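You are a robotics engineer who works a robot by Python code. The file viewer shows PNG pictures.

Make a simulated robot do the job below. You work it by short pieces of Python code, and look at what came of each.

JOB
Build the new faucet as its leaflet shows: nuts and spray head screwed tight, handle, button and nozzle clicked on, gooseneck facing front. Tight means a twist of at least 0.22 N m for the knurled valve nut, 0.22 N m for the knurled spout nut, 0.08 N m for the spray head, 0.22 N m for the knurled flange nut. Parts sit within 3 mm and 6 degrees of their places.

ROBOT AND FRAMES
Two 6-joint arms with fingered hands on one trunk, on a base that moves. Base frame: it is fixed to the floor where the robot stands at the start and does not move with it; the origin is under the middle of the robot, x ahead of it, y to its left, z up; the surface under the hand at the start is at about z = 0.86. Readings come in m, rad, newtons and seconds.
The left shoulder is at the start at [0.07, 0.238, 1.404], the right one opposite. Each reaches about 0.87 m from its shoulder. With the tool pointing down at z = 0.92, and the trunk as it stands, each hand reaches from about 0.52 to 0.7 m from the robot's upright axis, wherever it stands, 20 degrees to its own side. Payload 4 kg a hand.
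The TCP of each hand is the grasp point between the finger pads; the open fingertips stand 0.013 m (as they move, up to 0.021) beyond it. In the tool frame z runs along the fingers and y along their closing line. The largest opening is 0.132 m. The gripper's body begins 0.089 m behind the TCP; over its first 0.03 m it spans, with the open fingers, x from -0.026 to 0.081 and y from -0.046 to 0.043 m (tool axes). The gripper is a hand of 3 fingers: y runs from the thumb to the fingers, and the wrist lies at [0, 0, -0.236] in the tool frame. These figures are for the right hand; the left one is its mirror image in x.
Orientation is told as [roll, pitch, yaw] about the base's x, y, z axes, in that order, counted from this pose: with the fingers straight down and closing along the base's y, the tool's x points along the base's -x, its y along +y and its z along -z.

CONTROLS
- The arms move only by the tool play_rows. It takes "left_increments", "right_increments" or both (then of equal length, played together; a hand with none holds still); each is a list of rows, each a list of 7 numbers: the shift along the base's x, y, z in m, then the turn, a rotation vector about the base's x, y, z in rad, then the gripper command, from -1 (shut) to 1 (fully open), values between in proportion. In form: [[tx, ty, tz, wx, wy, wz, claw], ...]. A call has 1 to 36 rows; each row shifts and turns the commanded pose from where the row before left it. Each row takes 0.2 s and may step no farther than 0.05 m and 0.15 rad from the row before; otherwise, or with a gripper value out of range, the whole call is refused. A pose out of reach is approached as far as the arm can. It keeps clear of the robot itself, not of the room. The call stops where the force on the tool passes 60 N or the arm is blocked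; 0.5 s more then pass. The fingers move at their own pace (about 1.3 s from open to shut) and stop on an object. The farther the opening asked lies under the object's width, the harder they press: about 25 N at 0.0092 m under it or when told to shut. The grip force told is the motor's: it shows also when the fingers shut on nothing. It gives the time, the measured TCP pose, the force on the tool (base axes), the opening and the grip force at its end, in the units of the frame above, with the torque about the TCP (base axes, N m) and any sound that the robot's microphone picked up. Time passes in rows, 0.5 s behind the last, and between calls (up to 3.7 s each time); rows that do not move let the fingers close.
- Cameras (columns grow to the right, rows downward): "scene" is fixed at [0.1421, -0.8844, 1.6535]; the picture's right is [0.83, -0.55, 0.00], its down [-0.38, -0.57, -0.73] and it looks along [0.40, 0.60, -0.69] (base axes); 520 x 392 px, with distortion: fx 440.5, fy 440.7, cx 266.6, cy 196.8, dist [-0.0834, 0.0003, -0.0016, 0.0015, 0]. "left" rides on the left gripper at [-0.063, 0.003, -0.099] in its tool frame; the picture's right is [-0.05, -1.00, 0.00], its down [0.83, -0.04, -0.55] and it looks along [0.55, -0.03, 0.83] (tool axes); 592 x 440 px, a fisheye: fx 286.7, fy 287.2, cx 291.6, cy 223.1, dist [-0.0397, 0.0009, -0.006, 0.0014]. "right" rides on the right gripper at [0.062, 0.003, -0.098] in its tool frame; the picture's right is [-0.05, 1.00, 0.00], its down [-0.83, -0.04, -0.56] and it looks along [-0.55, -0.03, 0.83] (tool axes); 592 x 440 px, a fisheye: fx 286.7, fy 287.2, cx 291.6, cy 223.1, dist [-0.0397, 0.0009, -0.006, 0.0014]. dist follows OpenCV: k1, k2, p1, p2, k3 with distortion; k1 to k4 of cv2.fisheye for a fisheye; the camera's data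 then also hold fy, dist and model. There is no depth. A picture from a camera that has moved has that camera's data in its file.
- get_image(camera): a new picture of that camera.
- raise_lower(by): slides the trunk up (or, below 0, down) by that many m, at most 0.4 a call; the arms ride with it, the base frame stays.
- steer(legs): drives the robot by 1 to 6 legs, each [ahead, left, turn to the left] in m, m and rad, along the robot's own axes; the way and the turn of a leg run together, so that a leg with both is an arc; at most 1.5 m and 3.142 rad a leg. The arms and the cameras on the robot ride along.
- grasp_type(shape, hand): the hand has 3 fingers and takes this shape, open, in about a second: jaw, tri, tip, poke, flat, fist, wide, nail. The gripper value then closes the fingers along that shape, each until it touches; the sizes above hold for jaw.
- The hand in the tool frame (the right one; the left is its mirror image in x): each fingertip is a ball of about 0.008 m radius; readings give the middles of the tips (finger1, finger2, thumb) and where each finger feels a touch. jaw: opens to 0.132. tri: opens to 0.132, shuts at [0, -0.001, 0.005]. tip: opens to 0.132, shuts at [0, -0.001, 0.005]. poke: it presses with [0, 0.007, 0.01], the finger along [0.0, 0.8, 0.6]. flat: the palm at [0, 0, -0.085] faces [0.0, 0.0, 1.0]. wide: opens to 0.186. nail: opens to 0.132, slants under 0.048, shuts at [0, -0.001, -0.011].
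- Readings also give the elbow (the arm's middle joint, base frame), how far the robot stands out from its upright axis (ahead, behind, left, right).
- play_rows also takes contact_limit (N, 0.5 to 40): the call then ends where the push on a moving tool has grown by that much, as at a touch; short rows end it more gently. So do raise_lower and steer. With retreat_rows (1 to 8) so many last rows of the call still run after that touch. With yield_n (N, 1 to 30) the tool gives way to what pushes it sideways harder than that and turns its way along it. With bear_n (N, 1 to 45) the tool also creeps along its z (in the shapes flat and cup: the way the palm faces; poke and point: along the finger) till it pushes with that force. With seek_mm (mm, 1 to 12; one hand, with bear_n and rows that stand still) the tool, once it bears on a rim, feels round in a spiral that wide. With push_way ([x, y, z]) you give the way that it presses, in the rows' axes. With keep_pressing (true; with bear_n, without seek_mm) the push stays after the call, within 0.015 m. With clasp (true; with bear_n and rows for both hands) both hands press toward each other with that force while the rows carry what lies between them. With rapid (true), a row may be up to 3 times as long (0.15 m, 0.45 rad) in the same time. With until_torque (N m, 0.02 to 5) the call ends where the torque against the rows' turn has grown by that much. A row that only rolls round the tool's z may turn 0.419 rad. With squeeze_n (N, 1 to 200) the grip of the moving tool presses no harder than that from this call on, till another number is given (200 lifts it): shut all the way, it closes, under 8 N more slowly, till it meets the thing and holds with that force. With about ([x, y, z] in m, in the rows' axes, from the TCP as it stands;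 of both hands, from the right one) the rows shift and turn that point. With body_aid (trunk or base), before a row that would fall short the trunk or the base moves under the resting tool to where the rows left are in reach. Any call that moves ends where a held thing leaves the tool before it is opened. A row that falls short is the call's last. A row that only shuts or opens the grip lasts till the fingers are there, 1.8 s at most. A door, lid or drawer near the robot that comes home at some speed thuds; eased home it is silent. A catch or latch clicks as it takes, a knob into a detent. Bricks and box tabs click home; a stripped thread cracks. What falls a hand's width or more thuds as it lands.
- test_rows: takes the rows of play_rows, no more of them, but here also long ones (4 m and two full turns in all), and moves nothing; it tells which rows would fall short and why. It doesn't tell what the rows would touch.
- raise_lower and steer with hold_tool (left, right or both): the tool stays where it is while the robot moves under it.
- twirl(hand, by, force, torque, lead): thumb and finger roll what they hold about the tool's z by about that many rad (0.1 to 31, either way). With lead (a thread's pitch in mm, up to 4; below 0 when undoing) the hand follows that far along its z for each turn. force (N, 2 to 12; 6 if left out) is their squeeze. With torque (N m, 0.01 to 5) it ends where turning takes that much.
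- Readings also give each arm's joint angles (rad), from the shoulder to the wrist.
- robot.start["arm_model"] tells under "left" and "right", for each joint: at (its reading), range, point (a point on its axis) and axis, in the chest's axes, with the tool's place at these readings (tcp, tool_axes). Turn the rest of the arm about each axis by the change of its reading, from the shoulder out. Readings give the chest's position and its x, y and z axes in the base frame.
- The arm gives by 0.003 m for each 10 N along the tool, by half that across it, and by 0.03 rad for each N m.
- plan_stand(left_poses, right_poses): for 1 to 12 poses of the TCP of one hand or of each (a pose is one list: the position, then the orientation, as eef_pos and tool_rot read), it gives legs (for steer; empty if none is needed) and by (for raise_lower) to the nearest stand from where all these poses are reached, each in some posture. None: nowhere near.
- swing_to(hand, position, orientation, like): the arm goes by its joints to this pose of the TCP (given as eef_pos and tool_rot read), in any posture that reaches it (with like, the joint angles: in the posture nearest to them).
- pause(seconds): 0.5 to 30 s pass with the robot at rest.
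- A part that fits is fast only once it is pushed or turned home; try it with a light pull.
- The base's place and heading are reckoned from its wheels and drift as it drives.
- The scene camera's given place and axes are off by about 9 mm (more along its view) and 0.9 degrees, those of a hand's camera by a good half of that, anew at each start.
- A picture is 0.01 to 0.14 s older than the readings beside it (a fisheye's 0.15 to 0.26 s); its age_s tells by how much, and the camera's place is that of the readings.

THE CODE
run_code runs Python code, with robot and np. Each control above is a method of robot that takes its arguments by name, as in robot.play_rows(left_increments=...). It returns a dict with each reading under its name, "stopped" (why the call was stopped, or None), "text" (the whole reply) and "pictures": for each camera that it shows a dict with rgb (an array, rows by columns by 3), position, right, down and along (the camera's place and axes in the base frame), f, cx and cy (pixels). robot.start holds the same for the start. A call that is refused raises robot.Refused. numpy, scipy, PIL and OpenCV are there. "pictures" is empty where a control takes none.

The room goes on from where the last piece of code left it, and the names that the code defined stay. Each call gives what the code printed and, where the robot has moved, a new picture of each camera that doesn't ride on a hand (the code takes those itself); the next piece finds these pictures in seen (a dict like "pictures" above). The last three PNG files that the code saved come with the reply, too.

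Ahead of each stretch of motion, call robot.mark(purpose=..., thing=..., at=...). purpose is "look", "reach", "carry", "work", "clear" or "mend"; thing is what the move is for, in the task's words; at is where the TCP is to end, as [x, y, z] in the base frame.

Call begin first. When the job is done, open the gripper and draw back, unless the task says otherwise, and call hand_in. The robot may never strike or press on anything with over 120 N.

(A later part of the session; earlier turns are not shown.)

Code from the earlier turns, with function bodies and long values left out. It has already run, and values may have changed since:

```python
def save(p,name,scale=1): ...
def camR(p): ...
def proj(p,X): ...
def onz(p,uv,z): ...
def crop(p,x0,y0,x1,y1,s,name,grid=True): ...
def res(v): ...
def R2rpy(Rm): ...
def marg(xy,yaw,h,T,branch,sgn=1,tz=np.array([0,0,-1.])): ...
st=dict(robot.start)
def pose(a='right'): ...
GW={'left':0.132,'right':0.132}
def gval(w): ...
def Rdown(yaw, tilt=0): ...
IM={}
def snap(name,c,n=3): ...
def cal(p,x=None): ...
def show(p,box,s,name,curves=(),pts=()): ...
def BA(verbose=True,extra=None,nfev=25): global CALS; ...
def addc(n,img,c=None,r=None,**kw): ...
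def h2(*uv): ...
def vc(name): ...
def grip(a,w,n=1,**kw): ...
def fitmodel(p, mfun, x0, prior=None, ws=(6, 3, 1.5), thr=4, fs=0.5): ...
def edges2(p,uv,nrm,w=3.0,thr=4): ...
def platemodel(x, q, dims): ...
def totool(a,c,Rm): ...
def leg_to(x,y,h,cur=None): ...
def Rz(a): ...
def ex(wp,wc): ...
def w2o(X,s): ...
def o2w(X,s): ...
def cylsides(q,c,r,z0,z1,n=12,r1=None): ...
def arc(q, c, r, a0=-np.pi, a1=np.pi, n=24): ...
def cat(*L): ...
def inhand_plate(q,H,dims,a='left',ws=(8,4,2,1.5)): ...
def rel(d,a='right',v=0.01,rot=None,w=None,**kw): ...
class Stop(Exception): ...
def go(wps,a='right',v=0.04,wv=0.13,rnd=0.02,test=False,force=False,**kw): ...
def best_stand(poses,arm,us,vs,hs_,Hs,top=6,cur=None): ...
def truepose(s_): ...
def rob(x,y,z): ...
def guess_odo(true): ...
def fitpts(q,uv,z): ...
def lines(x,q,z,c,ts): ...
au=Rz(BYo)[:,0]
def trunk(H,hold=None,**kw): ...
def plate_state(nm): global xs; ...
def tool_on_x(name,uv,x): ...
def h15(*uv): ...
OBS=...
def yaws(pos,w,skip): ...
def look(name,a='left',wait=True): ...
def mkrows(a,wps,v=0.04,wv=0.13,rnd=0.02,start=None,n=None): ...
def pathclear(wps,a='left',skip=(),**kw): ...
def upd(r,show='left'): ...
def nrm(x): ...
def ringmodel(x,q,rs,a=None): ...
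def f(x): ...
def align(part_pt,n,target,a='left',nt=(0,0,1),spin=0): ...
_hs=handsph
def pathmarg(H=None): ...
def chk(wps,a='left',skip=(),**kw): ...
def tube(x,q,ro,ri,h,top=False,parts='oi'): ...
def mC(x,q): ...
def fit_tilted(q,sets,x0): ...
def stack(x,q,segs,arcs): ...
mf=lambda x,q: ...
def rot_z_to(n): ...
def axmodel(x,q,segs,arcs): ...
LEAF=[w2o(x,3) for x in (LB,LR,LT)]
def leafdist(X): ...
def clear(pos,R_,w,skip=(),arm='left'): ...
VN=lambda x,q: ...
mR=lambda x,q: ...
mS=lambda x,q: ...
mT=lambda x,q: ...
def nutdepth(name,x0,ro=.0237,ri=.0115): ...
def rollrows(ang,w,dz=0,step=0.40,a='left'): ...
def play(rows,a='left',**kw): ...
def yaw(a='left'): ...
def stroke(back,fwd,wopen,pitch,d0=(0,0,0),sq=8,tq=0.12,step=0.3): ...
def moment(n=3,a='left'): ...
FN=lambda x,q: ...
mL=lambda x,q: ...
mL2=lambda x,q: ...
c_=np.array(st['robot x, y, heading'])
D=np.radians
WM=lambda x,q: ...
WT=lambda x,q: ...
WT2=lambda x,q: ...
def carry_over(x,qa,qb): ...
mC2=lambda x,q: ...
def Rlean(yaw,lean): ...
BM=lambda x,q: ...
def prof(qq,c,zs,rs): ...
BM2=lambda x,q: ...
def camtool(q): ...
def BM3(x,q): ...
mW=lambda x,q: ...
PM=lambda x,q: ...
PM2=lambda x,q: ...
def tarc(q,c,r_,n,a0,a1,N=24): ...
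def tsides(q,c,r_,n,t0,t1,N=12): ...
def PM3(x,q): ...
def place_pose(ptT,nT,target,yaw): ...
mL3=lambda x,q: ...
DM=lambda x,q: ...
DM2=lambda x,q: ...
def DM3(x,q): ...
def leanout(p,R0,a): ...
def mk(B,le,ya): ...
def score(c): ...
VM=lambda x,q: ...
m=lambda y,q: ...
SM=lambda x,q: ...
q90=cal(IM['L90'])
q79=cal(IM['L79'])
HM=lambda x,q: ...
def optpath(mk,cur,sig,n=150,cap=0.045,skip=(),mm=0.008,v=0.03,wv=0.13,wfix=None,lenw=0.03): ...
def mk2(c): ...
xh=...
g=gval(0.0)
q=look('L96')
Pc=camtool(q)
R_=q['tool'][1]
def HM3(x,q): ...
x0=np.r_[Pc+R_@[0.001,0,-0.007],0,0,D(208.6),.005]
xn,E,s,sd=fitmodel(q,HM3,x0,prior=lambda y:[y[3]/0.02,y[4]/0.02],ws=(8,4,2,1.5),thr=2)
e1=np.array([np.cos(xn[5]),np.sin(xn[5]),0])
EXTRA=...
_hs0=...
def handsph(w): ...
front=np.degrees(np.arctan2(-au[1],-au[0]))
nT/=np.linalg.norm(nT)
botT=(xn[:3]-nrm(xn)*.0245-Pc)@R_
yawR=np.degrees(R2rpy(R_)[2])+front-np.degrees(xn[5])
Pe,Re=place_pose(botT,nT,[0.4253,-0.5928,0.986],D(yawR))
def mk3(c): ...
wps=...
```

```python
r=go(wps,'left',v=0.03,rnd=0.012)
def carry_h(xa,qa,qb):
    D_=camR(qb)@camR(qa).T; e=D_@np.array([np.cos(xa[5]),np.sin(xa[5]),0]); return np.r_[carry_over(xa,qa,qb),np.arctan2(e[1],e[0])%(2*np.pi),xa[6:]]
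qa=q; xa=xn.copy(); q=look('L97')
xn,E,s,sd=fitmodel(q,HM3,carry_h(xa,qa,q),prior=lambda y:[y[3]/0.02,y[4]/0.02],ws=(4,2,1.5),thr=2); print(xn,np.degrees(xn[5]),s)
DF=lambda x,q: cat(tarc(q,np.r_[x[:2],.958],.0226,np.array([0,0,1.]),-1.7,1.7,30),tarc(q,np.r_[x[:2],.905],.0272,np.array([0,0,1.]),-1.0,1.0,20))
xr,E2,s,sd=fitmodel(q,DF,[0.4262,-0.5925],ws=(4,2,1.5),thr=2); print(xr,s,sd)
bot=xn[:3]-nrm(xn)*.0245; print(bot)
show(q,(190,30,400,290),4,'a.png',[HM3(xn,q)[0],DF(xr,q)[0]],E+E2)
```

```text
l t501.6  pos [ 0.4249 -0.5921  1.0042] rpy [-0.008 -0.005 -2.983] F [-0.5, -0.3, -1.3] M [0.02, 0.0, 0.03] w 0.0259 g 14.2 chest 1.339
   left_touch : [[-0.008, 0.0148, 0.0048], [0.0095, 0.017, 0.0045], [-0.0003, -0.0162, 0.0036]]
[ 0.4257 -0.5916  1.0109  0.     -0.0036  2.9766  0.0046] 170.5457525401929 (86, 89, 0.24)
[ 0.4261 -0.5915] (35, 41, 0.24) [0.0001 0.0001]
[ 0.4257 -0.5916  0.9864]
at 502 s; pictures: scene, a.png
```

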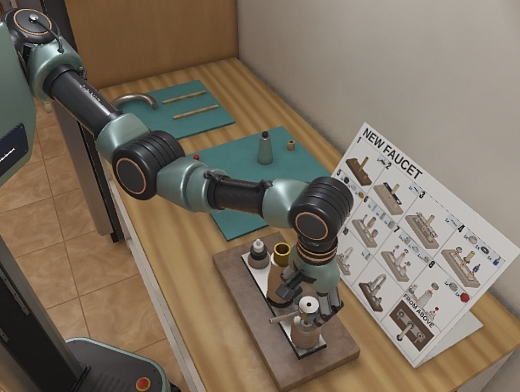

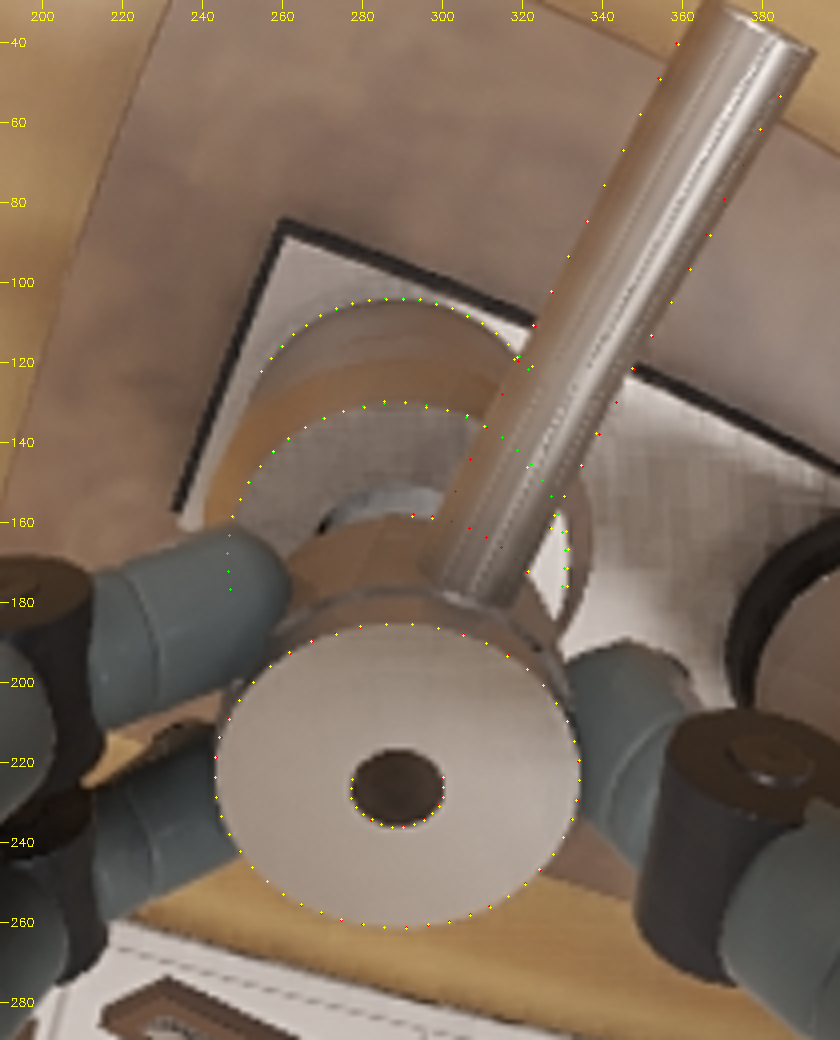

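```python
A=onz(q,np.array([[260.3,83.8],[322.5,109],[348.5,120.],[399,145.5]]),0.897); d=A[-1]-A[0]; print(np.degrees(np.arctan2(d[1],d[0]))+90)
rows=[[-0.0002,-0.0005,-0.004,0,0,0,g]]+[[0,0,-0.002,0,0,0,g]]*14
r=play(rows,contact_limit=4.0)
qa=q; xa=xn.copy(); q=look('L98')
xn,E,s,sd=fitmodel(q,HM3,carry_h(xa,qa,q),prior=lambda y:[y[3]/0.02,y[4]/0.02],ws=(4,2,1.5),thr=2); print(xn,np.degrees(xn[5]),s)
xr,E2,s,sd=fitmodel(q,DF,xr,ws=(4,2,1.5),thr=2); print(xr,s,sd)
show(q,(190,30,400,290),4,'a.png',[HM3(xn,q)[0],DF(xr,q)[0]],E+E2)
```

```text
169.53322845570443
l t505.7 STOP stopped in row 15 (left hand): the force on the tool changed by as much as was asked; the commanded pose now l pos [ 0.4271 -0.592   0.9755] rpy [-0.006 -0.005 -2.983] F [0.4, -0.7, -3.7] M [-0.06, -0.02, 0.03] w 0.0259 g 13.8 chest 1.339
   left_touch : [[-0.0073, 0.0154, 0.0048], [0.0087, 0.0164, 0.0061], [0.0003, -0.016, 0.0042]]
   heard : snap
[ 0.4257 -0.5931  0.9821  0.0026  0.0055  2.9782  0.0047] 170.6354804305095 (83, 88, 0.22)
[ 0.4257 -0.5928] (32, 34, 0.27) [0.0001 0.0001]
at 506 s; pictures: scene, a.png
```

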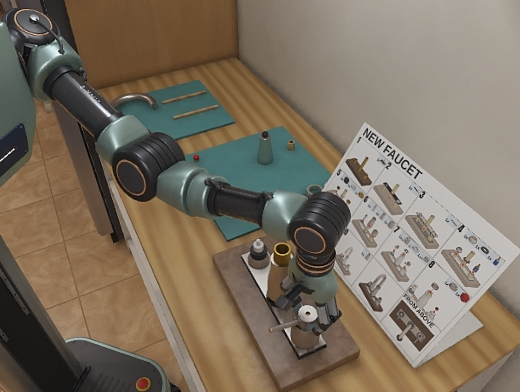

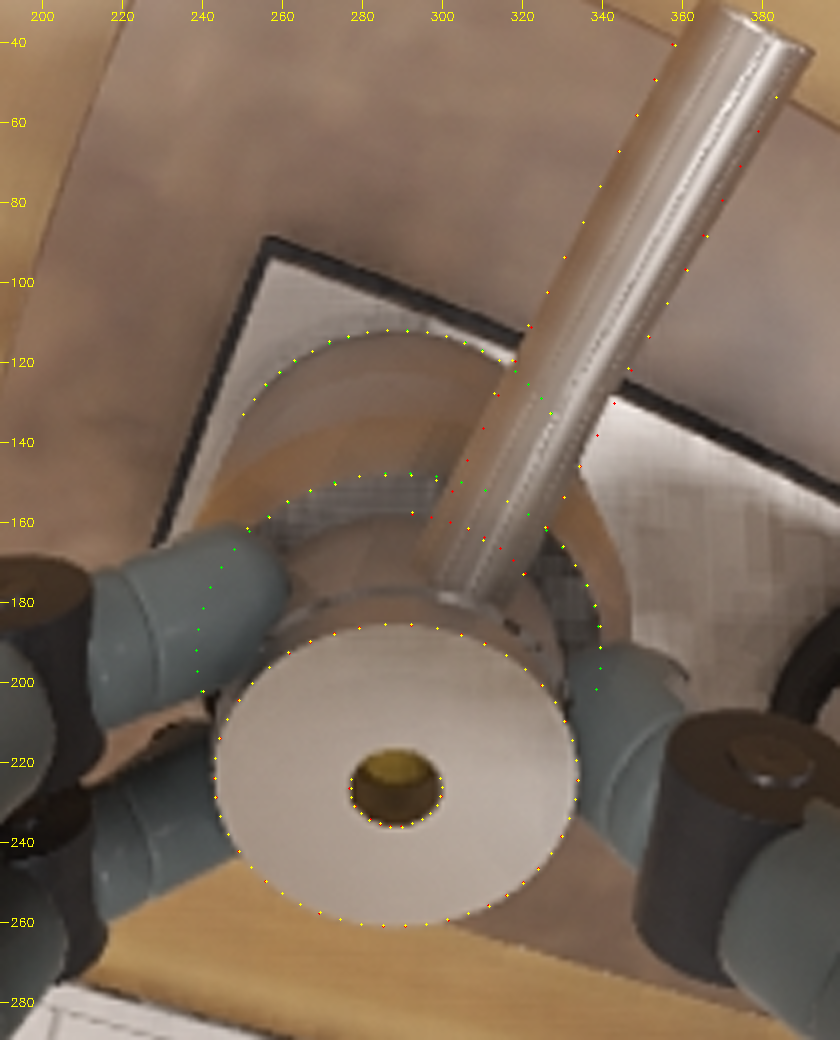

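```python
robot.mark(purpose='work',thing='handle',at=[0.427,-0.592,0.977])
r=play([[0,0,0.0005,0,0,0,g]]*3+[[0,0,0,0,0,0,g]]*2,contact_limit=4.0)
qa=q; xa=xn.copy(); q=look('L99'); print(st['left_wrist_force'])
xn,E,s,sd=fitmodel(q,HM3,carry_h(xa,qa,q),prior=lambda y:[y[3]/0.02,y[4]/0.02],ws=(4,2,1.5),thr=2); print(xn,np.degrees(xn[5]),s)
crop(q,190,30,400,290,4,'a.png')
```

```text
l t507.4  pos [ 0.4272 -0.592   0.9757] rpy [-0.006 -0.005 -2.983] F [-1.7, -0.4, -4.3] M [-0.05, 0.01, 0.02] w 0.0259 g 14.1 chest 1.339
   left_mean force : [-1.46, -0.35, -4.46]
   left_touch : [[-0.0077, 0.0157, 0.005], [0.0097, 0.0172, 0.0062], [-0.0008, -0.0154, 0.0038]]
[-2.1, 0.2, -3.6]
[ 0.4258 -0.5931  0.9821 -0.0034  0.0062  2.9768  0.0047] 170.55761367407774 (87, 91, 0.24)
at 508 s; pictures: scene, a.png
```

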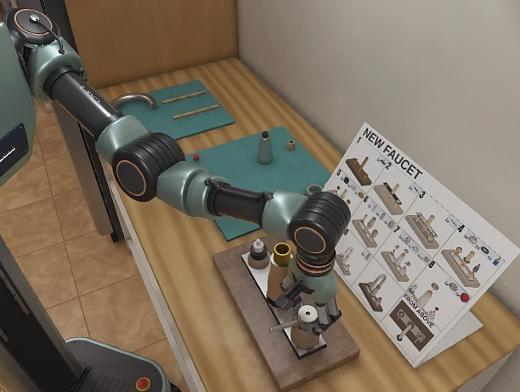

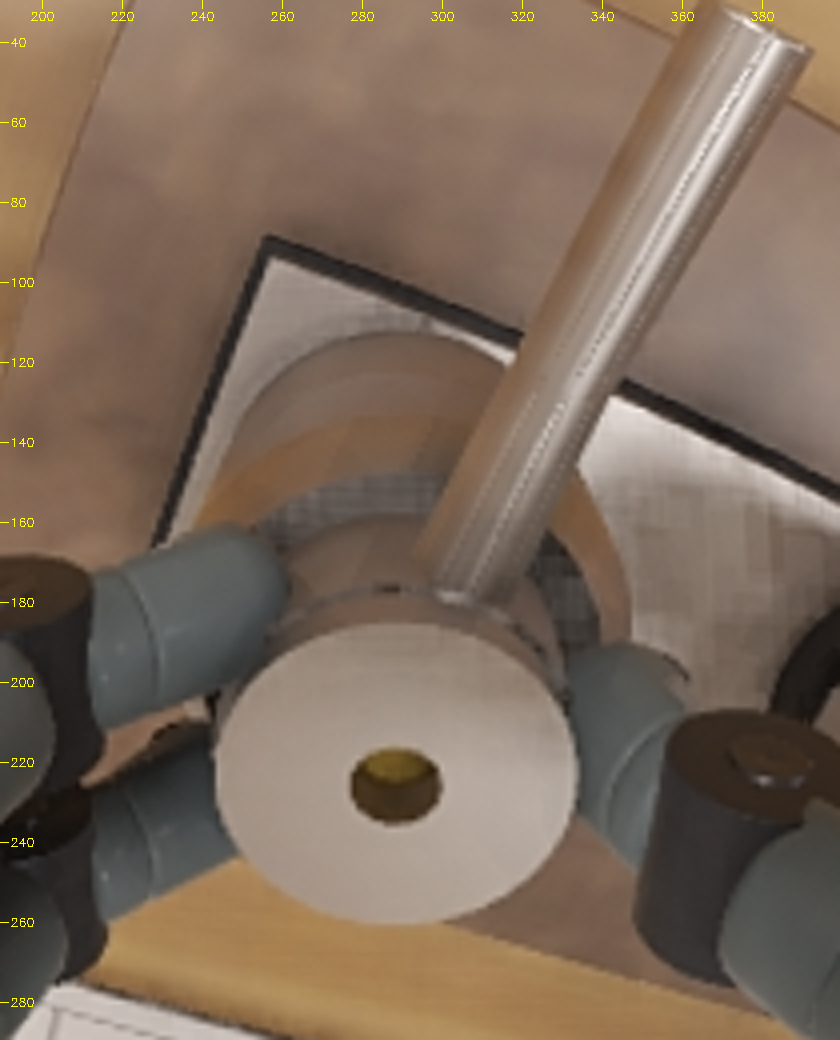

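```python
EXTRA=np.zeros((0,4))
lv=np.array([np.cos(D(170)),np.sin(D(170))])
OBS['pR']=[np.array([0.4258,-0.5925,0.0275,0.957]),np.array([0.4258,-0.5925,0.018,0.9825])]+[np.r_[np.array([0.4258,-0.5925])+lv*t,0.005,0.988] for t in (0.03,0.04,0.05,0.06,0.072)]
print('flap',onz(q79,np.array([[261.5,327.],[214,331.]]),0.864))
q95=cal(IM['L95']); save(q95,'a.png',2)
for qq in (q79,):
    x,E,s,sd=fitmodel(qq,WM,[0.782,-0.283,.023,.0165],ws=(4,2,1.5)); print('wB',x,s)
SN=lambda x,q: ringmodel(np.r_[x[:3],0,0],q,[x[3],x[4]])
for qq in (q90,q79):
    x,E,s,sd=fitmodel(qq,SN,[0.727,-0.272,.886,.022,.0162],prior=lambda y:[(y[2]-.886)/0.0005],ws=(5,2,1.5)); print('snut',x,s)
for H in (1.1,1.15,1.2,1.25,1.3):
    print(H,[int(1000*marg(c_[:2],c_[2],H,np.array([T]),0,1)[0][0]) for T in ([0.782,-0.282,0.866],[0.782,-0.282,0.9],[0.782,-0.282,0.95],[0.782,-0.282,1.0],[0.727,-0.272,0.885],[0.727,-0.272,0.93])])
for z in (0.95,1.0,1.03,1.05,1.08,1.1): print(z,int(1000*marg(c_[:2],c_[2],1.339,np.array([[0.782,-0.282,z]]),0,1)[0][0]))
```

```text
flap [[ 0.8137 -0.3641  0.864 ]
 [ 0.8006 -0.4515  0.864 ]]
wB [ 0.782  -0.2852  0.0231  0.0161] (94, 94, 0.16)
snut [ 0.7283 -0.2704  0.886   0.0218  0.016 ] (86, 87, 0.15)
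snut [ 0.7263 -0.273   0.886   0.0221  0.016 ] (90, 90, 0.2)
1.1 [8, 7, 2, -6, -33, -52]
1.15 [6, 8, 7, 2, -9, -31]
1.2 [0, 5, 8, 7, 17, -6]
1.25 [-8, -1, 5, 8, 46, 20]
1.3 [-22, -12, -1, 5, 35, 47]
0.95 -9
1.0 0
1.03 4
1.05 6
1.08 8
1.1 8
at 508 s; pictures: a.png
```

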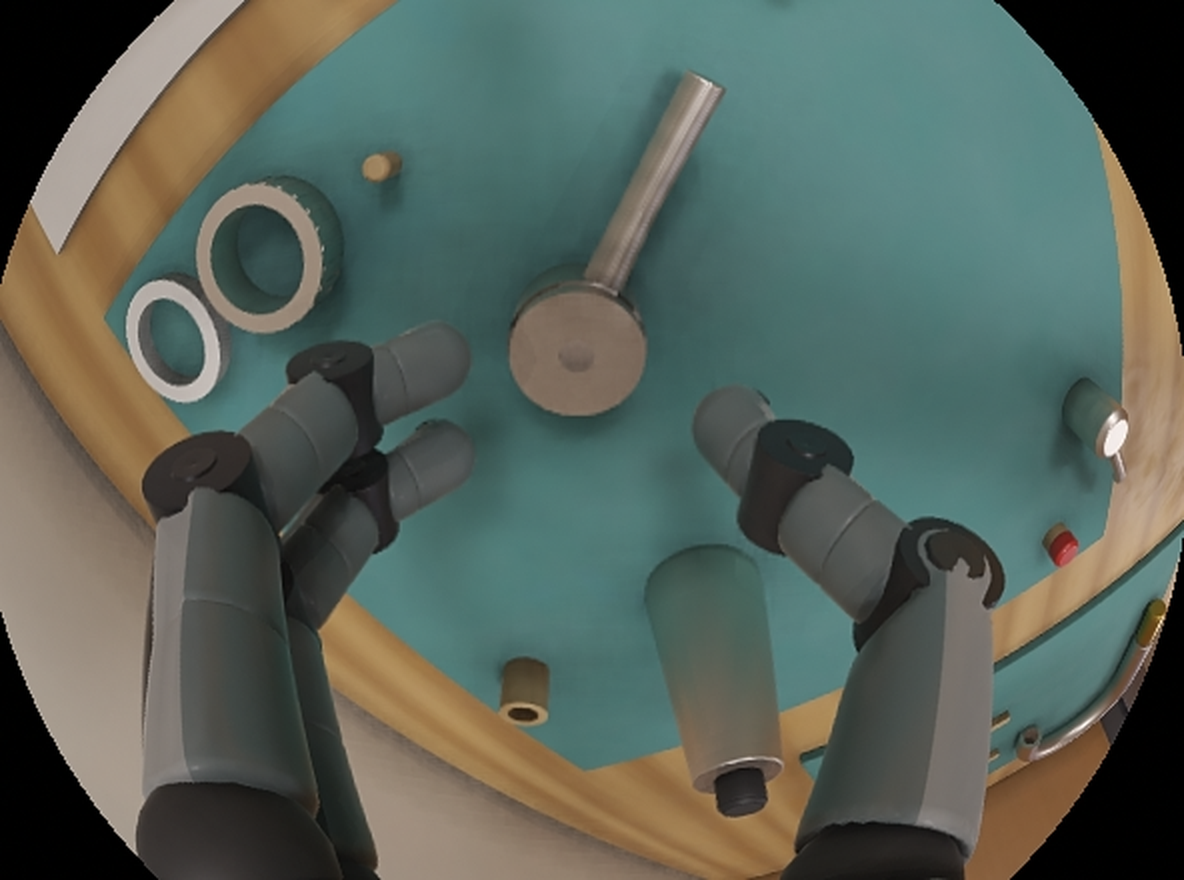

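```python
OBS['wB']=[np.array([0.782,-0.2845,0.023,0.877])]; OBS['snut']=[np.array([0.7273,-0.2715,0.022,0.887])]
print(_hs(0.05)[36:].round(3))
P_,R_=pose('left')
hov=np.array([0.768,-0.195,1.06]); Rw=Rlean(D(163),D(2))
def mk4(c):
    W=[(P_+[0,-0.002,0.042],R_,0.04)]
    for b in c: W.append((b[:3],leanout(b[:3],Rdown(D(b[4])),D(np.clip(b[3],0,10))),0.04))
    return W+[(hov,Rw,0.04)]
optpath.i0=3; optpath.i1=None
wps=optpath(mk4,[[0.545,-0.555,1.03,0,189],[0.568,-0.40,0.98,8,180],[0.65,-0.25,0.98,5,170]],np.array([.006,.006,.006,1,2]),skip=('pR',),n=200)
chk(wps,v=0.032,rnd=0.012); go(wps,'left',v=0.032,rnd=0.012,test=True)
SHAPE='nail'
print(clear(hov,Rw,0.132),[clear(hov-[0,0,dz],Rw,0.05) for dz in (0.05,0.1,0.15)])
for t in (0,0.33,0.66,1): 
    p=np.array([0.768,-0.195,0.91])*(1-t)+t*np.array([0.782,-0.2845,0.90]); print(clear(p,Rw,0.05,skip=('wB',)),[int(1000*marg(c_[:2],c_[2],H,p[None],0,1,Rw[:,2][None])[0][0]) for H in (1.17,1.19,1.21,1.23)])
p=np.array([0.782,-0.2845,0.866]); print(clear(p,Rw,0.05,skip=('wB',)),[int(1000*marg(c_[:2],c_[2],H,p[None],0,1,Rw[:,2][None])[0][0]) for H in (1.17,1.19,1.21,1.23)])
SHAPE='tip'
```

```text
[[ 0.    -0.025 -0.112  0.025]
 [ 0.    -0.025 -0.125  0.025]
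 [ 0.     0.    -0.112  0.025]
 [ 0.     0.    -0.125  0.025]
 [ 0.     0.022 -0.112  0.025]
 [ 0.     0.022 -0.125  0.025]
 [ 0.     0.    -0.15   0.034]
 [ 0.     0.    -0.17   0.034]
 [ 0.     0.    -0.19   0.034]
 [ 0.     0.    -0.236  0.06 ]
 [-0.045  0.003 -0.102  0.02 ]
 [-0.063  0.003 -0.102  0.02 ]]
[[0.521, -0.576, 1.053, -7.816, 172.02], [0.578, -0.37, 0.969, 12.355, 183.645], [0.652, -0.269, 0.992, 2.343, 163.163]] [0.023 0.042 0.009 0.627]
clear [4, 26, 28, 45, 68, 64, 61, 48, 43, 51, 69, 70, 61, 53, 45, 46, 55, 62, 72, 83, 97, 104]
reach [22, 24, 19, 13, 8, 28, 19, 12, 9, 9, 12, 19, 20, 16, 13, 11, 10, 12, 13, 14, 16, 17]
22 every row is in reach
left fingertips at the last pose, as now bent (base frame): [[0.75, -0.209, 1.056], [0.772, -0.219, 1.057], [0.773, -0.174, 1.057]]
(0.063, 'leaflet') [(0.092, 'leaflet'), (0.074, 'spray'), (0.036, 'snut')]
(0.036, 'snut') [8, 18, 29, 40]
(0.022, 'snut') [14, 24, 35, 39]
(0.018, 'snut') [26, 29, 27, 24]
(0.018, 'leaflet') [14, 13, 11, 8]
(0.016, 'leaflet') [11, 9, 6, 2]
at 508 s; pictures: scene
```

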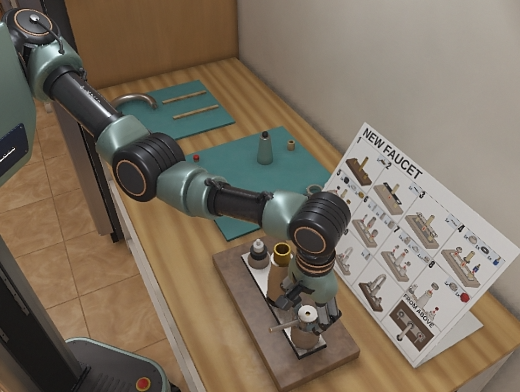

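```python
robot.mark(purpose='clear',thing='handle',at=[0.427,-0.594,1.02])
r=grip('left',0.04)
q=look('L100',wait=False); crop(q,190,30,400,290,3,'b.png')
P_,R_=pose('left'); wps[0]=(P_+[0,-0.002,0.045],R_,0.04)
robot.mark(purpose='reach',thing='second white washer',at=[0.782,-0.2845,0.868])
r=go(wps,'left',v=0.032,rnd=0.012)
r=upd(robot.grasp_type(shape='nail',hand='left')); SHAPE='nail'; GW['left']=0.132
q=look('L101',wait=False); save(q,'a.png',2)
```

```text
l t509.6  pos [ 0.4273 -0.5917  0.9758] rpy [-0.008 -0.004 -2.983] F [-0.1, -0.3, 0.0] M [0.01, -0.05, -0.03] w 0.0393 g 0.0 chest 1.339
   left_mean force : [-0.78, -0.08, -1.08]
l t514.9  pos [ 0.7663 -0.1956  1.0619] rpy [0.002 0.033 2.847] F [-0.5, -0.4, -0.6] M [-0.03, -0.01, -0.01] w 0.0393 g 0.1 chest 1.338
l t515.8  pos [ 0.7663 -0.1956  1.0621] rpy [0.002 0.033 2.847] F [0.2, -0.5, 0.1] M [-0.03, 0.01, -0.03] w 0.1263 g 0.1 chest 1.338
at 516 s; pictures: scene, b.png, a.png
```

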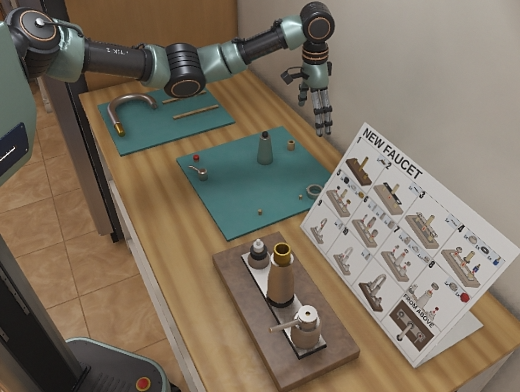

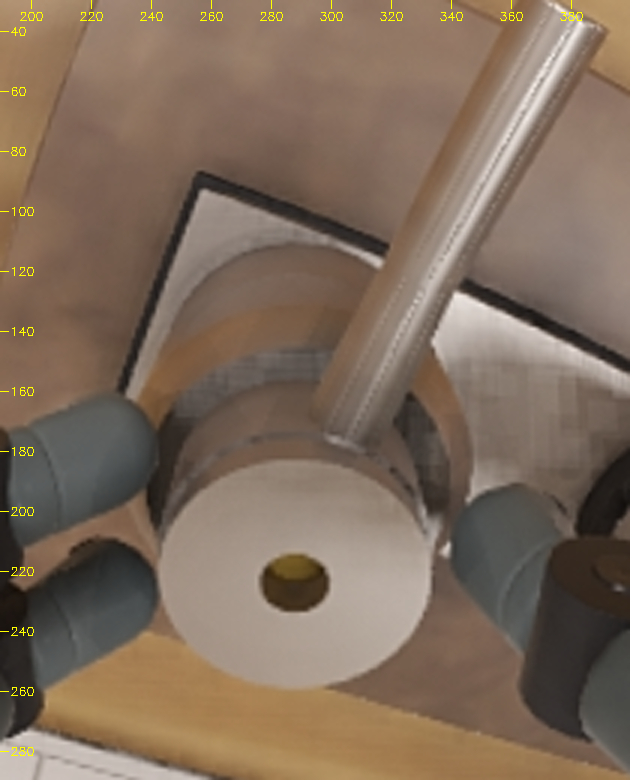

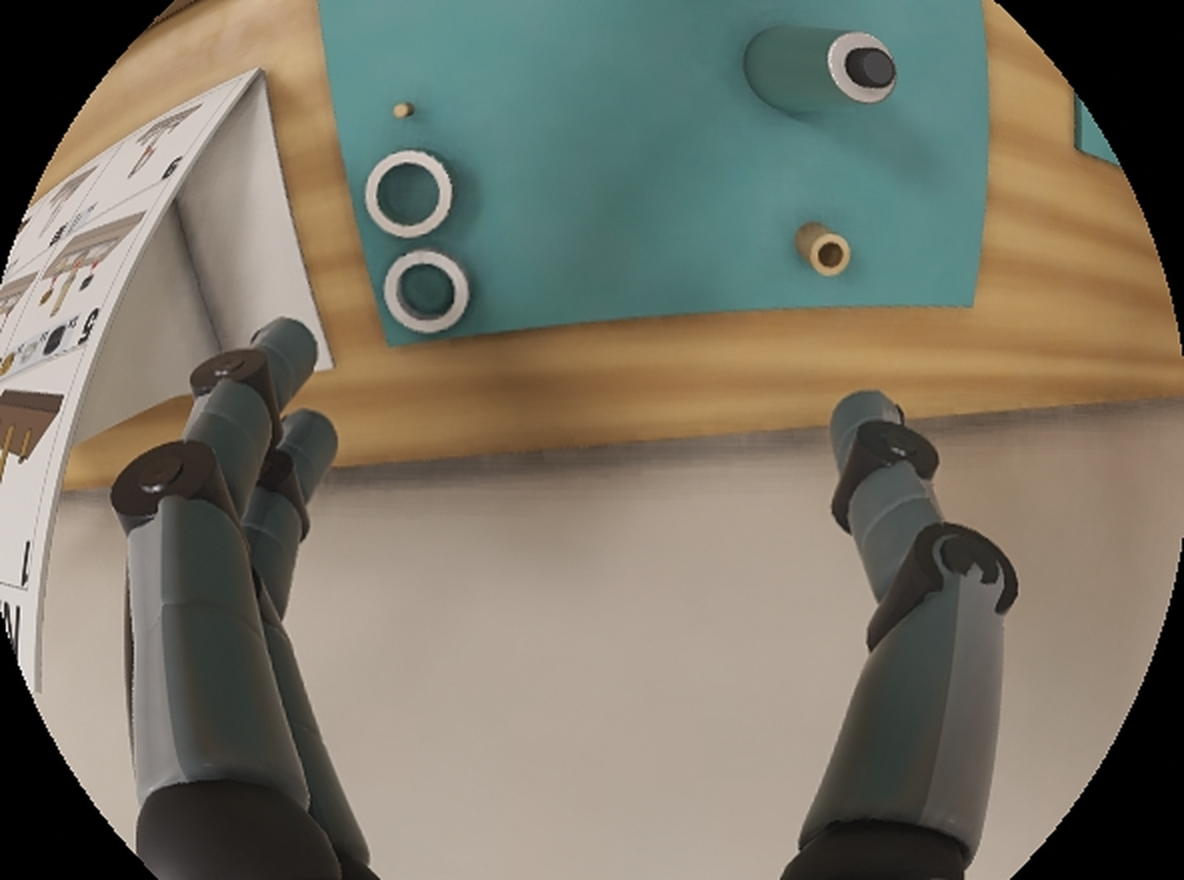

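```python
x,E,s,sd=fitmodel(q,WM,[0.782,-0.2845,.023,.0162],ws=(4,2,1.5)); print('wB',x,s); xw=x
x,E,s,sd=fitmodel(q,SN,[0.727,-0.272,.886,.022,.0162],prior=lambda y:[(y[2]-.886)/0.0005],ws=(5,2,1.5)); print('snut',x,s)
edge=np.array([LEAF[0]*(1-t)+LEAF[2]*t for t in np.linspace(0,1,15)])
show(q,(0,10,260,370),3,'a.png',[edge]); print(proj(q,LEAF[2]))
S=cal(snap('S14','scene',3)); print(proj(S,o2w(LEAF[2],3)),proj(S,o2w(LEAF[0],3)))
```

```text
wB [ 0.7822 -0.2836  0.023   0.0162] (96, 96, 0.18)
snut [ 0.7285 -0.2716  0.886   0.0219  0.016 ] (96, 96, 0.16)
[ 20.9706 349.9282]
[364.6018 121.1612] [299.4314 226.3692]
at 516 s; pictures: a.png
```

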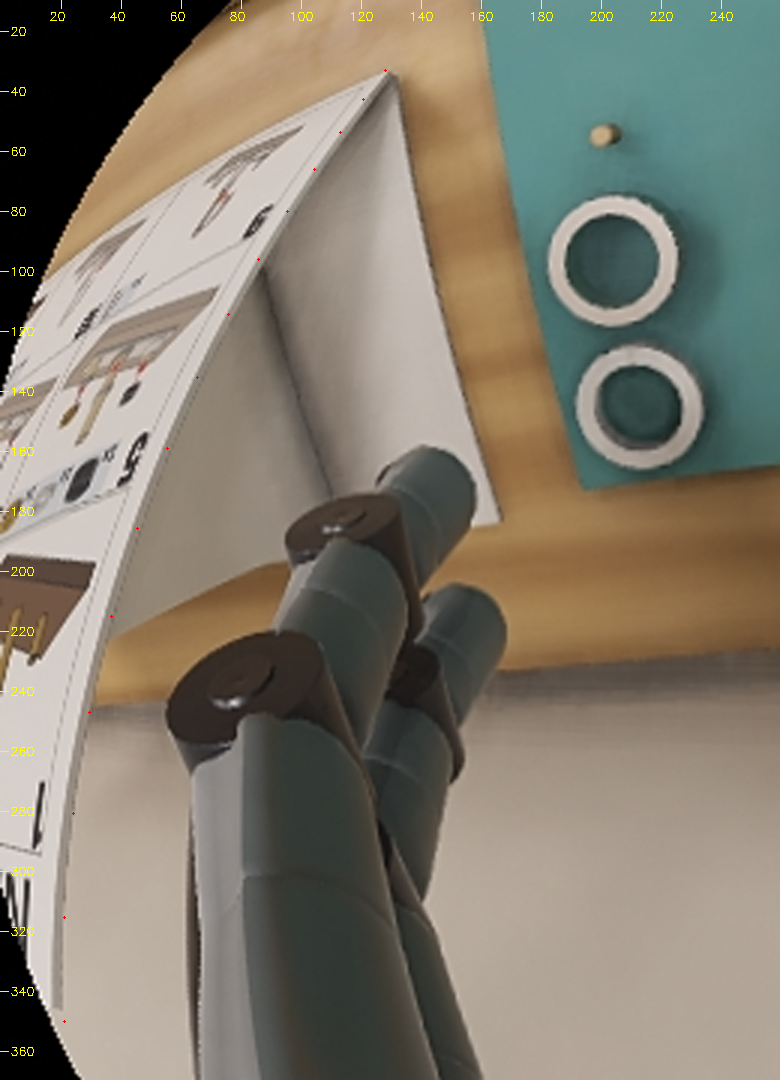

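```python
r=trunk(1.195)
wps=[(np.array([0.772,-0.225,0.918]),Rw,0.05),(np.array([0.7822,-0.2836,0.912]),Rw,0.05),(np.array([0.7822,-0.2836,0.895]),Rw,0.05)]
chk(wps,v=0.018,rnd=0.008,skip=('wB',))
r=go(wps,'left',v=0.018,rnd=0.008)
q=look('L102')
xw,E,s,sd=fitmodel(q,WM,xw); Pc=camtool(q); print(xw,s,Pc,(np.r_[xw[:2],Pc[2]+0.008]-Pc)@q['tool'][1])
show(q,(190,30,400,280),4,'a.png',[WM(xw,q)[0]],E); print(st['left_joint angles'])
```

```text
l t518.1  pos [ 0.7663 -0.195   0.9206] rpy [0.002 0.033 2.849] F [0.2, 1.4, 0.6] M [0.03, 0.02, -0.02] w 0.1319 g 0.1 chest 1.195
clear [39, 33, 30, 29, 30, 19, 18]
reach [16, 20, 26, 28, 19, 13, 12]
l t520.0  pos [ 0.7826 -0.2833  0.8925] rpy [0.003 0.031 2.84 ] F [-0.7, 0.2, 0.0] M [-0.02, 0.01, -0.02] w 0.0513 g 0.1 chest 1.195
[ 0.782  -0.2824  0.0229  0.0164] (95, 95, 0.18) [ 0.7826 -0.2827  0.892 ] [-0.0004 -0.     -0.008 ]
[1.093, 0.545, 0.0, 0.628, 0.243, -1.742, -1.388]
at 521 s; pictures: scene, a.png
```

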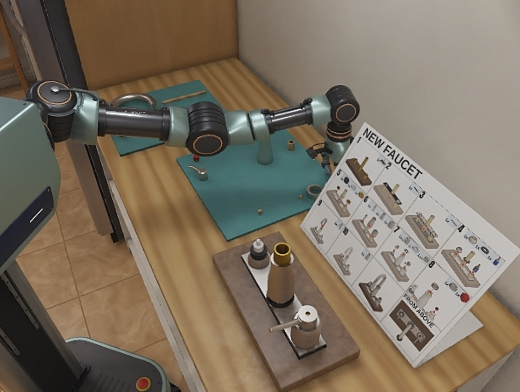

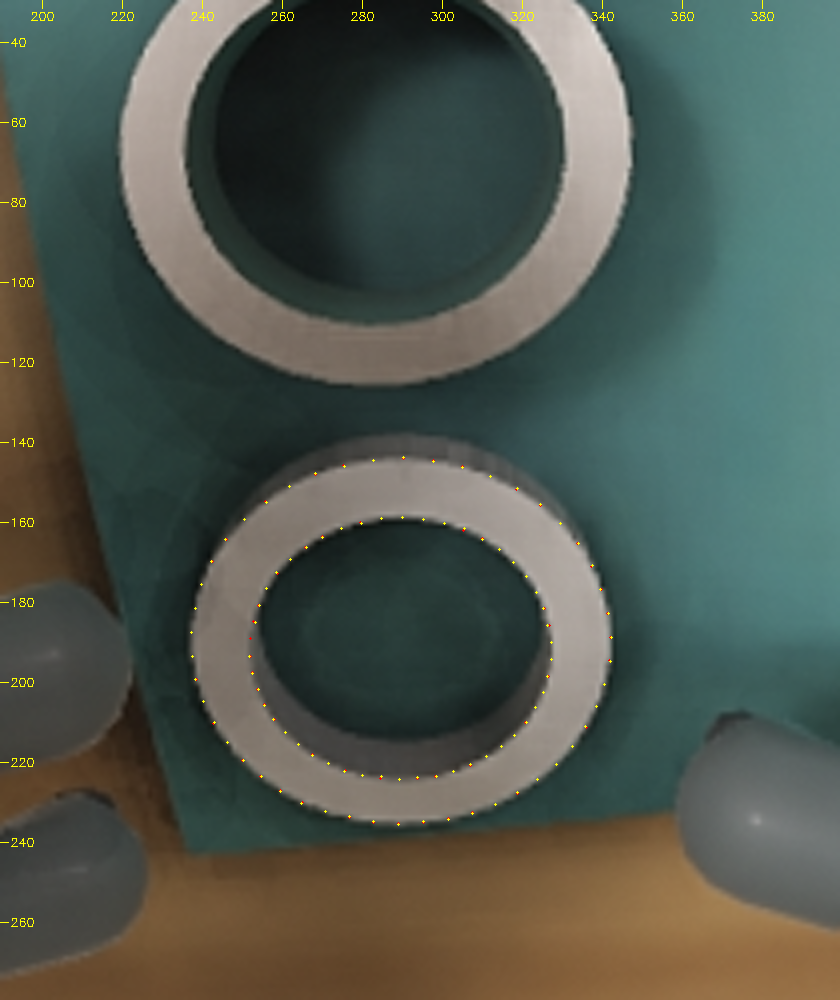

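```python
g=gval(0.049); d=q['tool'][1]@np.array([-0.001,0,0])
r=play([[float(d[0]),float(d[1]),-0.009,0,0,0,g],[0,0,-0.008,0,0,0,g]])
r=play([[0,0,-0.002,0,0,0,g]]*6,contact_limit=2.5); GW['left']=0.049
assert r['stopped'] and st['left_eef_pos'][2]<0.8705
r=grip('left',0.0,squeeze_n=6,bear_n=2)
robot.mark(purpose='carry',thing='second white washer',at=[0.443,-0.492,1.024])
g=gval(0.0)
r=play([[0,0,0.008,0,0,0,g]]*4)
q=look('L103'); Pc=camtool(q)
xn,E,s,sd=fitmodel(q,WT,carry_over(np.array([0.7838,-0.0145,0.9078,-0.0095,0.0187]),cal(IM['L72']),q),prior=lambda y:[y[3]/0.1,y[4]/0.1],ws=(5,3,1.5),thr=2); print(xn,s,sd,(xn[:3]-Pc)@q['tool'][1])
show(q,(190,120,400,320),5,'a.png',[WT(xn,q)[0]],E)
```

```text
l t521.5  pos [ 0.7816 -0.2817  0.876 ] rpy [0.003 0.031 2.842] F [-0.5, 0.8, 0.3] M [0.0, 0.02, 0.0] w 0.0493 g 0.1 chest 1.195
l t523.3 STOP stopped in row 6 (left hand): the force on the tool changed by as much as was asked; the commanded pose now li pos [ 0.7809 -0.283   0.8671] rpy [0.003 0.033 2.84 ] F [-1.2, 0.1, 1.7] M [0.0, 0.02, 0.01] w 0.0487 g 0.1 chest 1.194
   left_touch : [[-0.0156, 0.0293, -0.0027], None, None]
l t524.3  pos [ 0.7816 -0.2834  0.8673] rpy [0.003 0.033 2.842] F [-0.1, -0.6, 1.8] M [-0.03, 0.03, -0.03] w 0.0388 g 3.9 chest 1.195
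   left_touch : [[-0.0105, 0.0219, -0.0067], [0.0078, 0.0221, -0.0099], [-0.0007, -0.0221, -0.0105]]
l t525.7  pos [ 0.7814 -0.2827  0.8969] rpy [0.003 0.033 2.84 ] F [0.6, -0.8, -0.8] M [0.02, 0.02, 0.02] w 0.0387 g 4.0 chest 1.194
   left_touch : [[-0.0078, 0.0223, -0.0097], [0.0082, 0.0224, -0.0092], [-0.0013, -0.0218, -0.0104]]
[ 0.7819 -0.2839  0.9081  0.0093 -0.016 ] (175, 179, 0.24) [0.0001 0.     0.0001 0.0033 0.0032] [ 0.0011  0.0005 -0.0102]
at 526 s; pictures: scene, a.png
```

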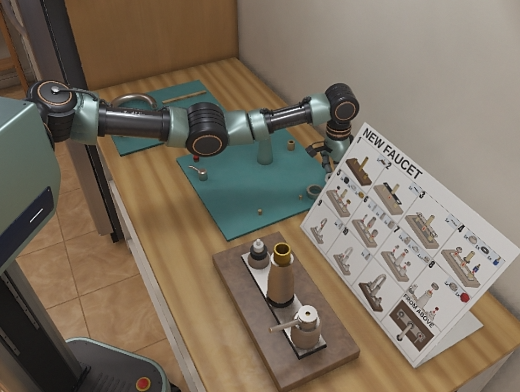

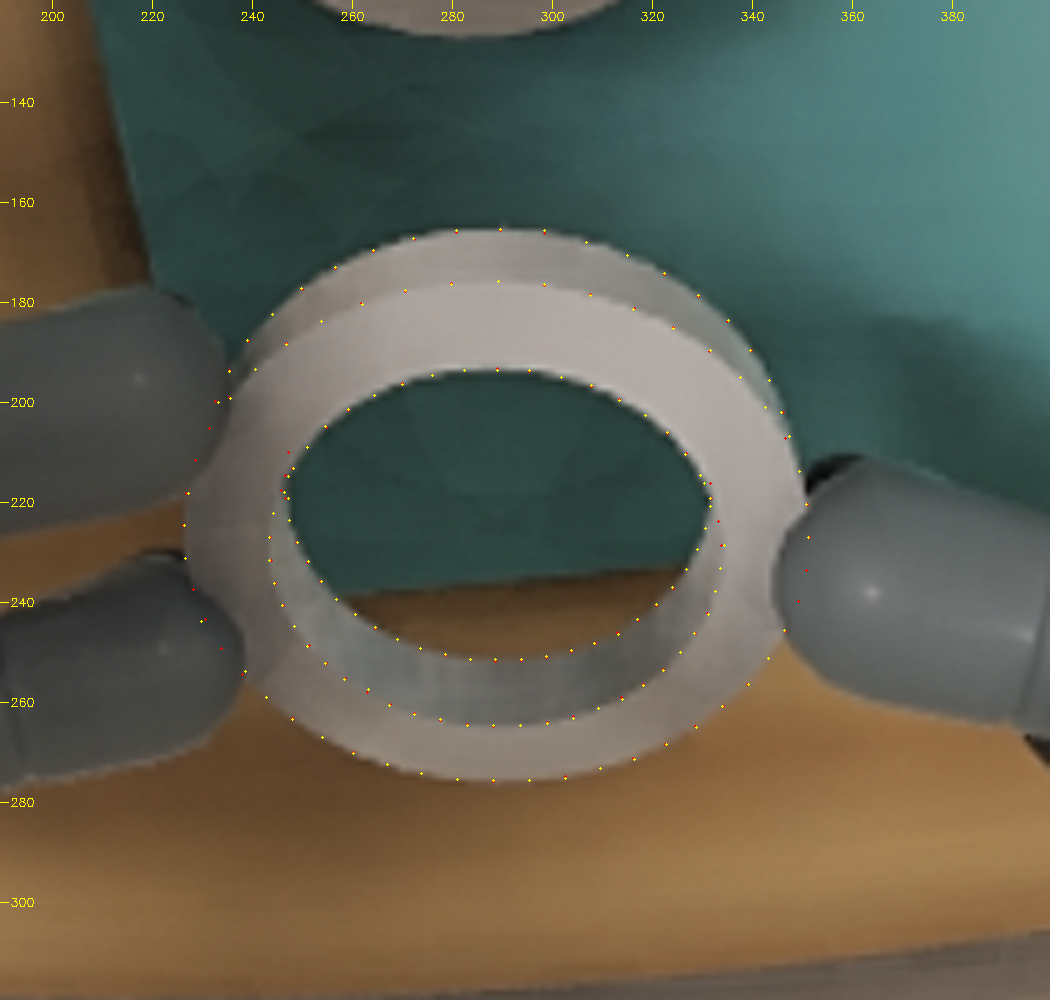

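```python
OBS.pop('wB',None); R_=q['tool'][1]
nT=nrm(xn)@R_; botT=(xn[:3]-nrm(xn)*.0078-Pc)@R_
r=go([(np.array([0.775,-0.25,0.903]),Rw,0.0),(np.array([0.765,-0.205,0.905]),Rw,0.0)],'left',v=0.025)
r=trunk(1.485)
Pe,Re=place_pose(botT,nT,[0.4427,-0.492,1.058],D(130))
wps=[(np.array([0.64,-0.30,1.11]),Rlean(D(150),D(4)),0.0),(np.array([0.53,-0.43,1.085]),Rlean(D(137),D(3)),0.0),(Pe+[0,0,0.02],Re,0.0),(Pe,Re,0.0)]
GW['left']=0; mkrows('left',wps,v=0.033,rnd=0.012); print([int(1000*clear(p,R__,0.039)[0]) for p,R__,w in mkrows.path]); print((pathmarg()*1000).astype(int))
r=go(wps,'left',v=0.033,rnd=0.012)
qa=q; xa=xn.copy(); q=look('L104')
xn,E,s,sd=fitmodel(q,WT,carry_over(xa,qa,q),prior=lambda y:[y[3]/0.03,y[4]/0.03],ws=(3,1.5,1.2),thr=2); print(xn,s,sd)
mC3=lambda x,q: cat(arc(q,x[:3],.0154,np.pi-1.3,np.pi+1.3),arc(q,[x[0],x[1],x[2]-x[3]],.0205,-1.2,1.2),arc(q,[x[0],x[1],x[2]-x[3]],.0158,-1.2,1.2))
xc,E2,s,sd=fitmodel(q,mC3,[0.4427,-0.492,1.052,.0275],prior=lambda y:[(y[2]-1.052)/0.001],ws=(4,2,1.5)); print(xc,s,sd)
show(q,(190,60,400,300),4,'a.png',[WT(xn,q)[0],mC3(xc,q)[0]],E+E2)
```

```text
l t527.5  pos [ 0.7641 -0.2062  0.9081] rpy [0.002 0.034 2.838] F [-0.1, 0.3, -0.5] M [-0.01, -0.03, 0.0] w 0.0387 g 4.2 chest 1.196
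   left_touch : [[-0.0085, 0.0223, -0.0092], [0.0081, 0.0221, -0.009], [-0.0011, -0.0218, -0.0096]]
l t531.5  pos [ 0.7635 -0.2065  1.1951] rpy [-0.006  0.035  2.839] F [-0.7, -0.1, 0.6] M [0.02, 0.0, -0.01] w 0.0383 g 3.9 chest 1.484
   left_touch : [[-0.008, 0.0212, -0.0099], [0.0083, 0.0211, -0.0101], [-0.001, -0.0209, -0.0094]]
[127, 113, 106, 104, 107, 113, 121, 127, 131, 103, 76, 53, 33, 28, 22, 10]
[19 19 20 21 22 24 19 17 16 17 20 23 25 28 37 46]
l t535.8  pos [ 0.4447 -0.4909  1.0571] rpy [0.023 0.048 2.272] F [-0.9, -0.2, -1.2] M [0.0, 0.01, -0.01] w 0.0383 g 5.5 chest 1.484
   left_touch : [[-0.0078, 0.0205, -0.0099], [0.0077, 0.0222, -0.0087], [-0.0008, -0.0211, -0.0098]]
[ 0.4437 -0.4913  1.0663  0.0367  0.0057] (173, 174, 0.25) [0.0001 0.0001 0.0002 0.0034 0.0033]
[ 0.4426 -0.4911  1.0507  0.0245] (55, 64, 0.41) [0.0003 0.0003 0.0006 0.0007]
at 536 s; pictures: scene, a.png
```

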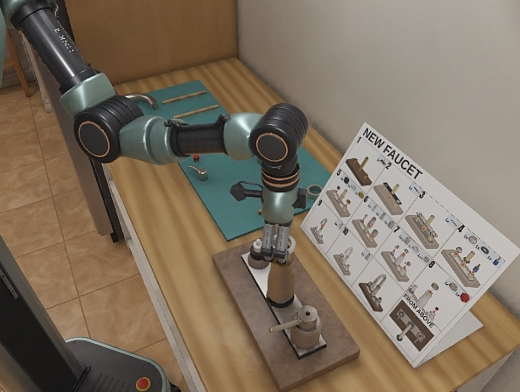

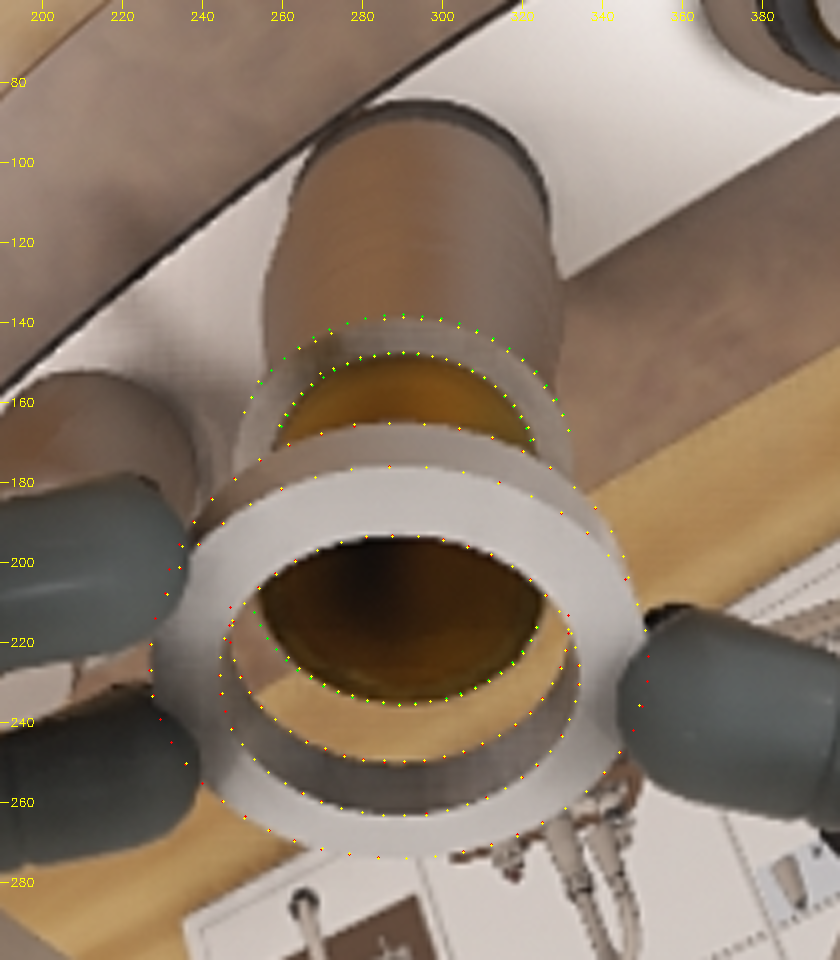

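```python
bot=xn[:3]-nrm(xn)*.0078; rv=np.cross(nrm(xn),[0,0,1])*0.8; dd=xc[:2]-bot[:2]
rows=[[float(dd[0]),float(dd[1]),-0.003,*map(float,rv),g]]+[[0,0,-0.002,0,0,0,g]]*4+[[0,0,-0.004,0,0,0,g]]*4+[[0,0,-0.002,0,0,0,g]]*3
r=play(rows,contact_limit=2.5)
qa=q; xa=xn.copy(); q=look('L105')
xn,E,s,sd=fitmodel(q,lambda x,q:cat(ringmodel(x,q,[.023],a=np.linspace(0,2*np.pi,48)),tarc(q,x[:3],.0165,nrm(x),-1.5,1.5),tarc(q,x[:3]-nrm(x)*.0078,.023,nrm(x),-1,1)),carry_over(xa,qa,q),prior=lambda y:[y[3]/0.1,y[4]/0.1],ws=(4,2,1.2),thr=2); print(xn,s,sd)
show(q,(190,60,400,330),4,'a.png',[WT(xn,q)[0]],E)
```

```text
l t539.1  pos [ 0.4435 -0.4905  1.0234] rpy [-0.007  0.064  2.269] F [0.5, 0.0, 0.0] M [0.0, -0.01, -0.01] w 0.038 g 6.0 chest 1.484
   left_touch : [[-0.0078, 0.021, -0.0103], [0.0073, 0.0222, -0.0077], [-0.0016, -0.0219, -0.0092]]
[ 0.444  -0.4924  1.0333  0.0109 -0.0109] (71, 72, 0.22) [0.0001 0.0001 0.0002 0.0069 0.0072]
at 540 s; pictures: scene, a.png
```

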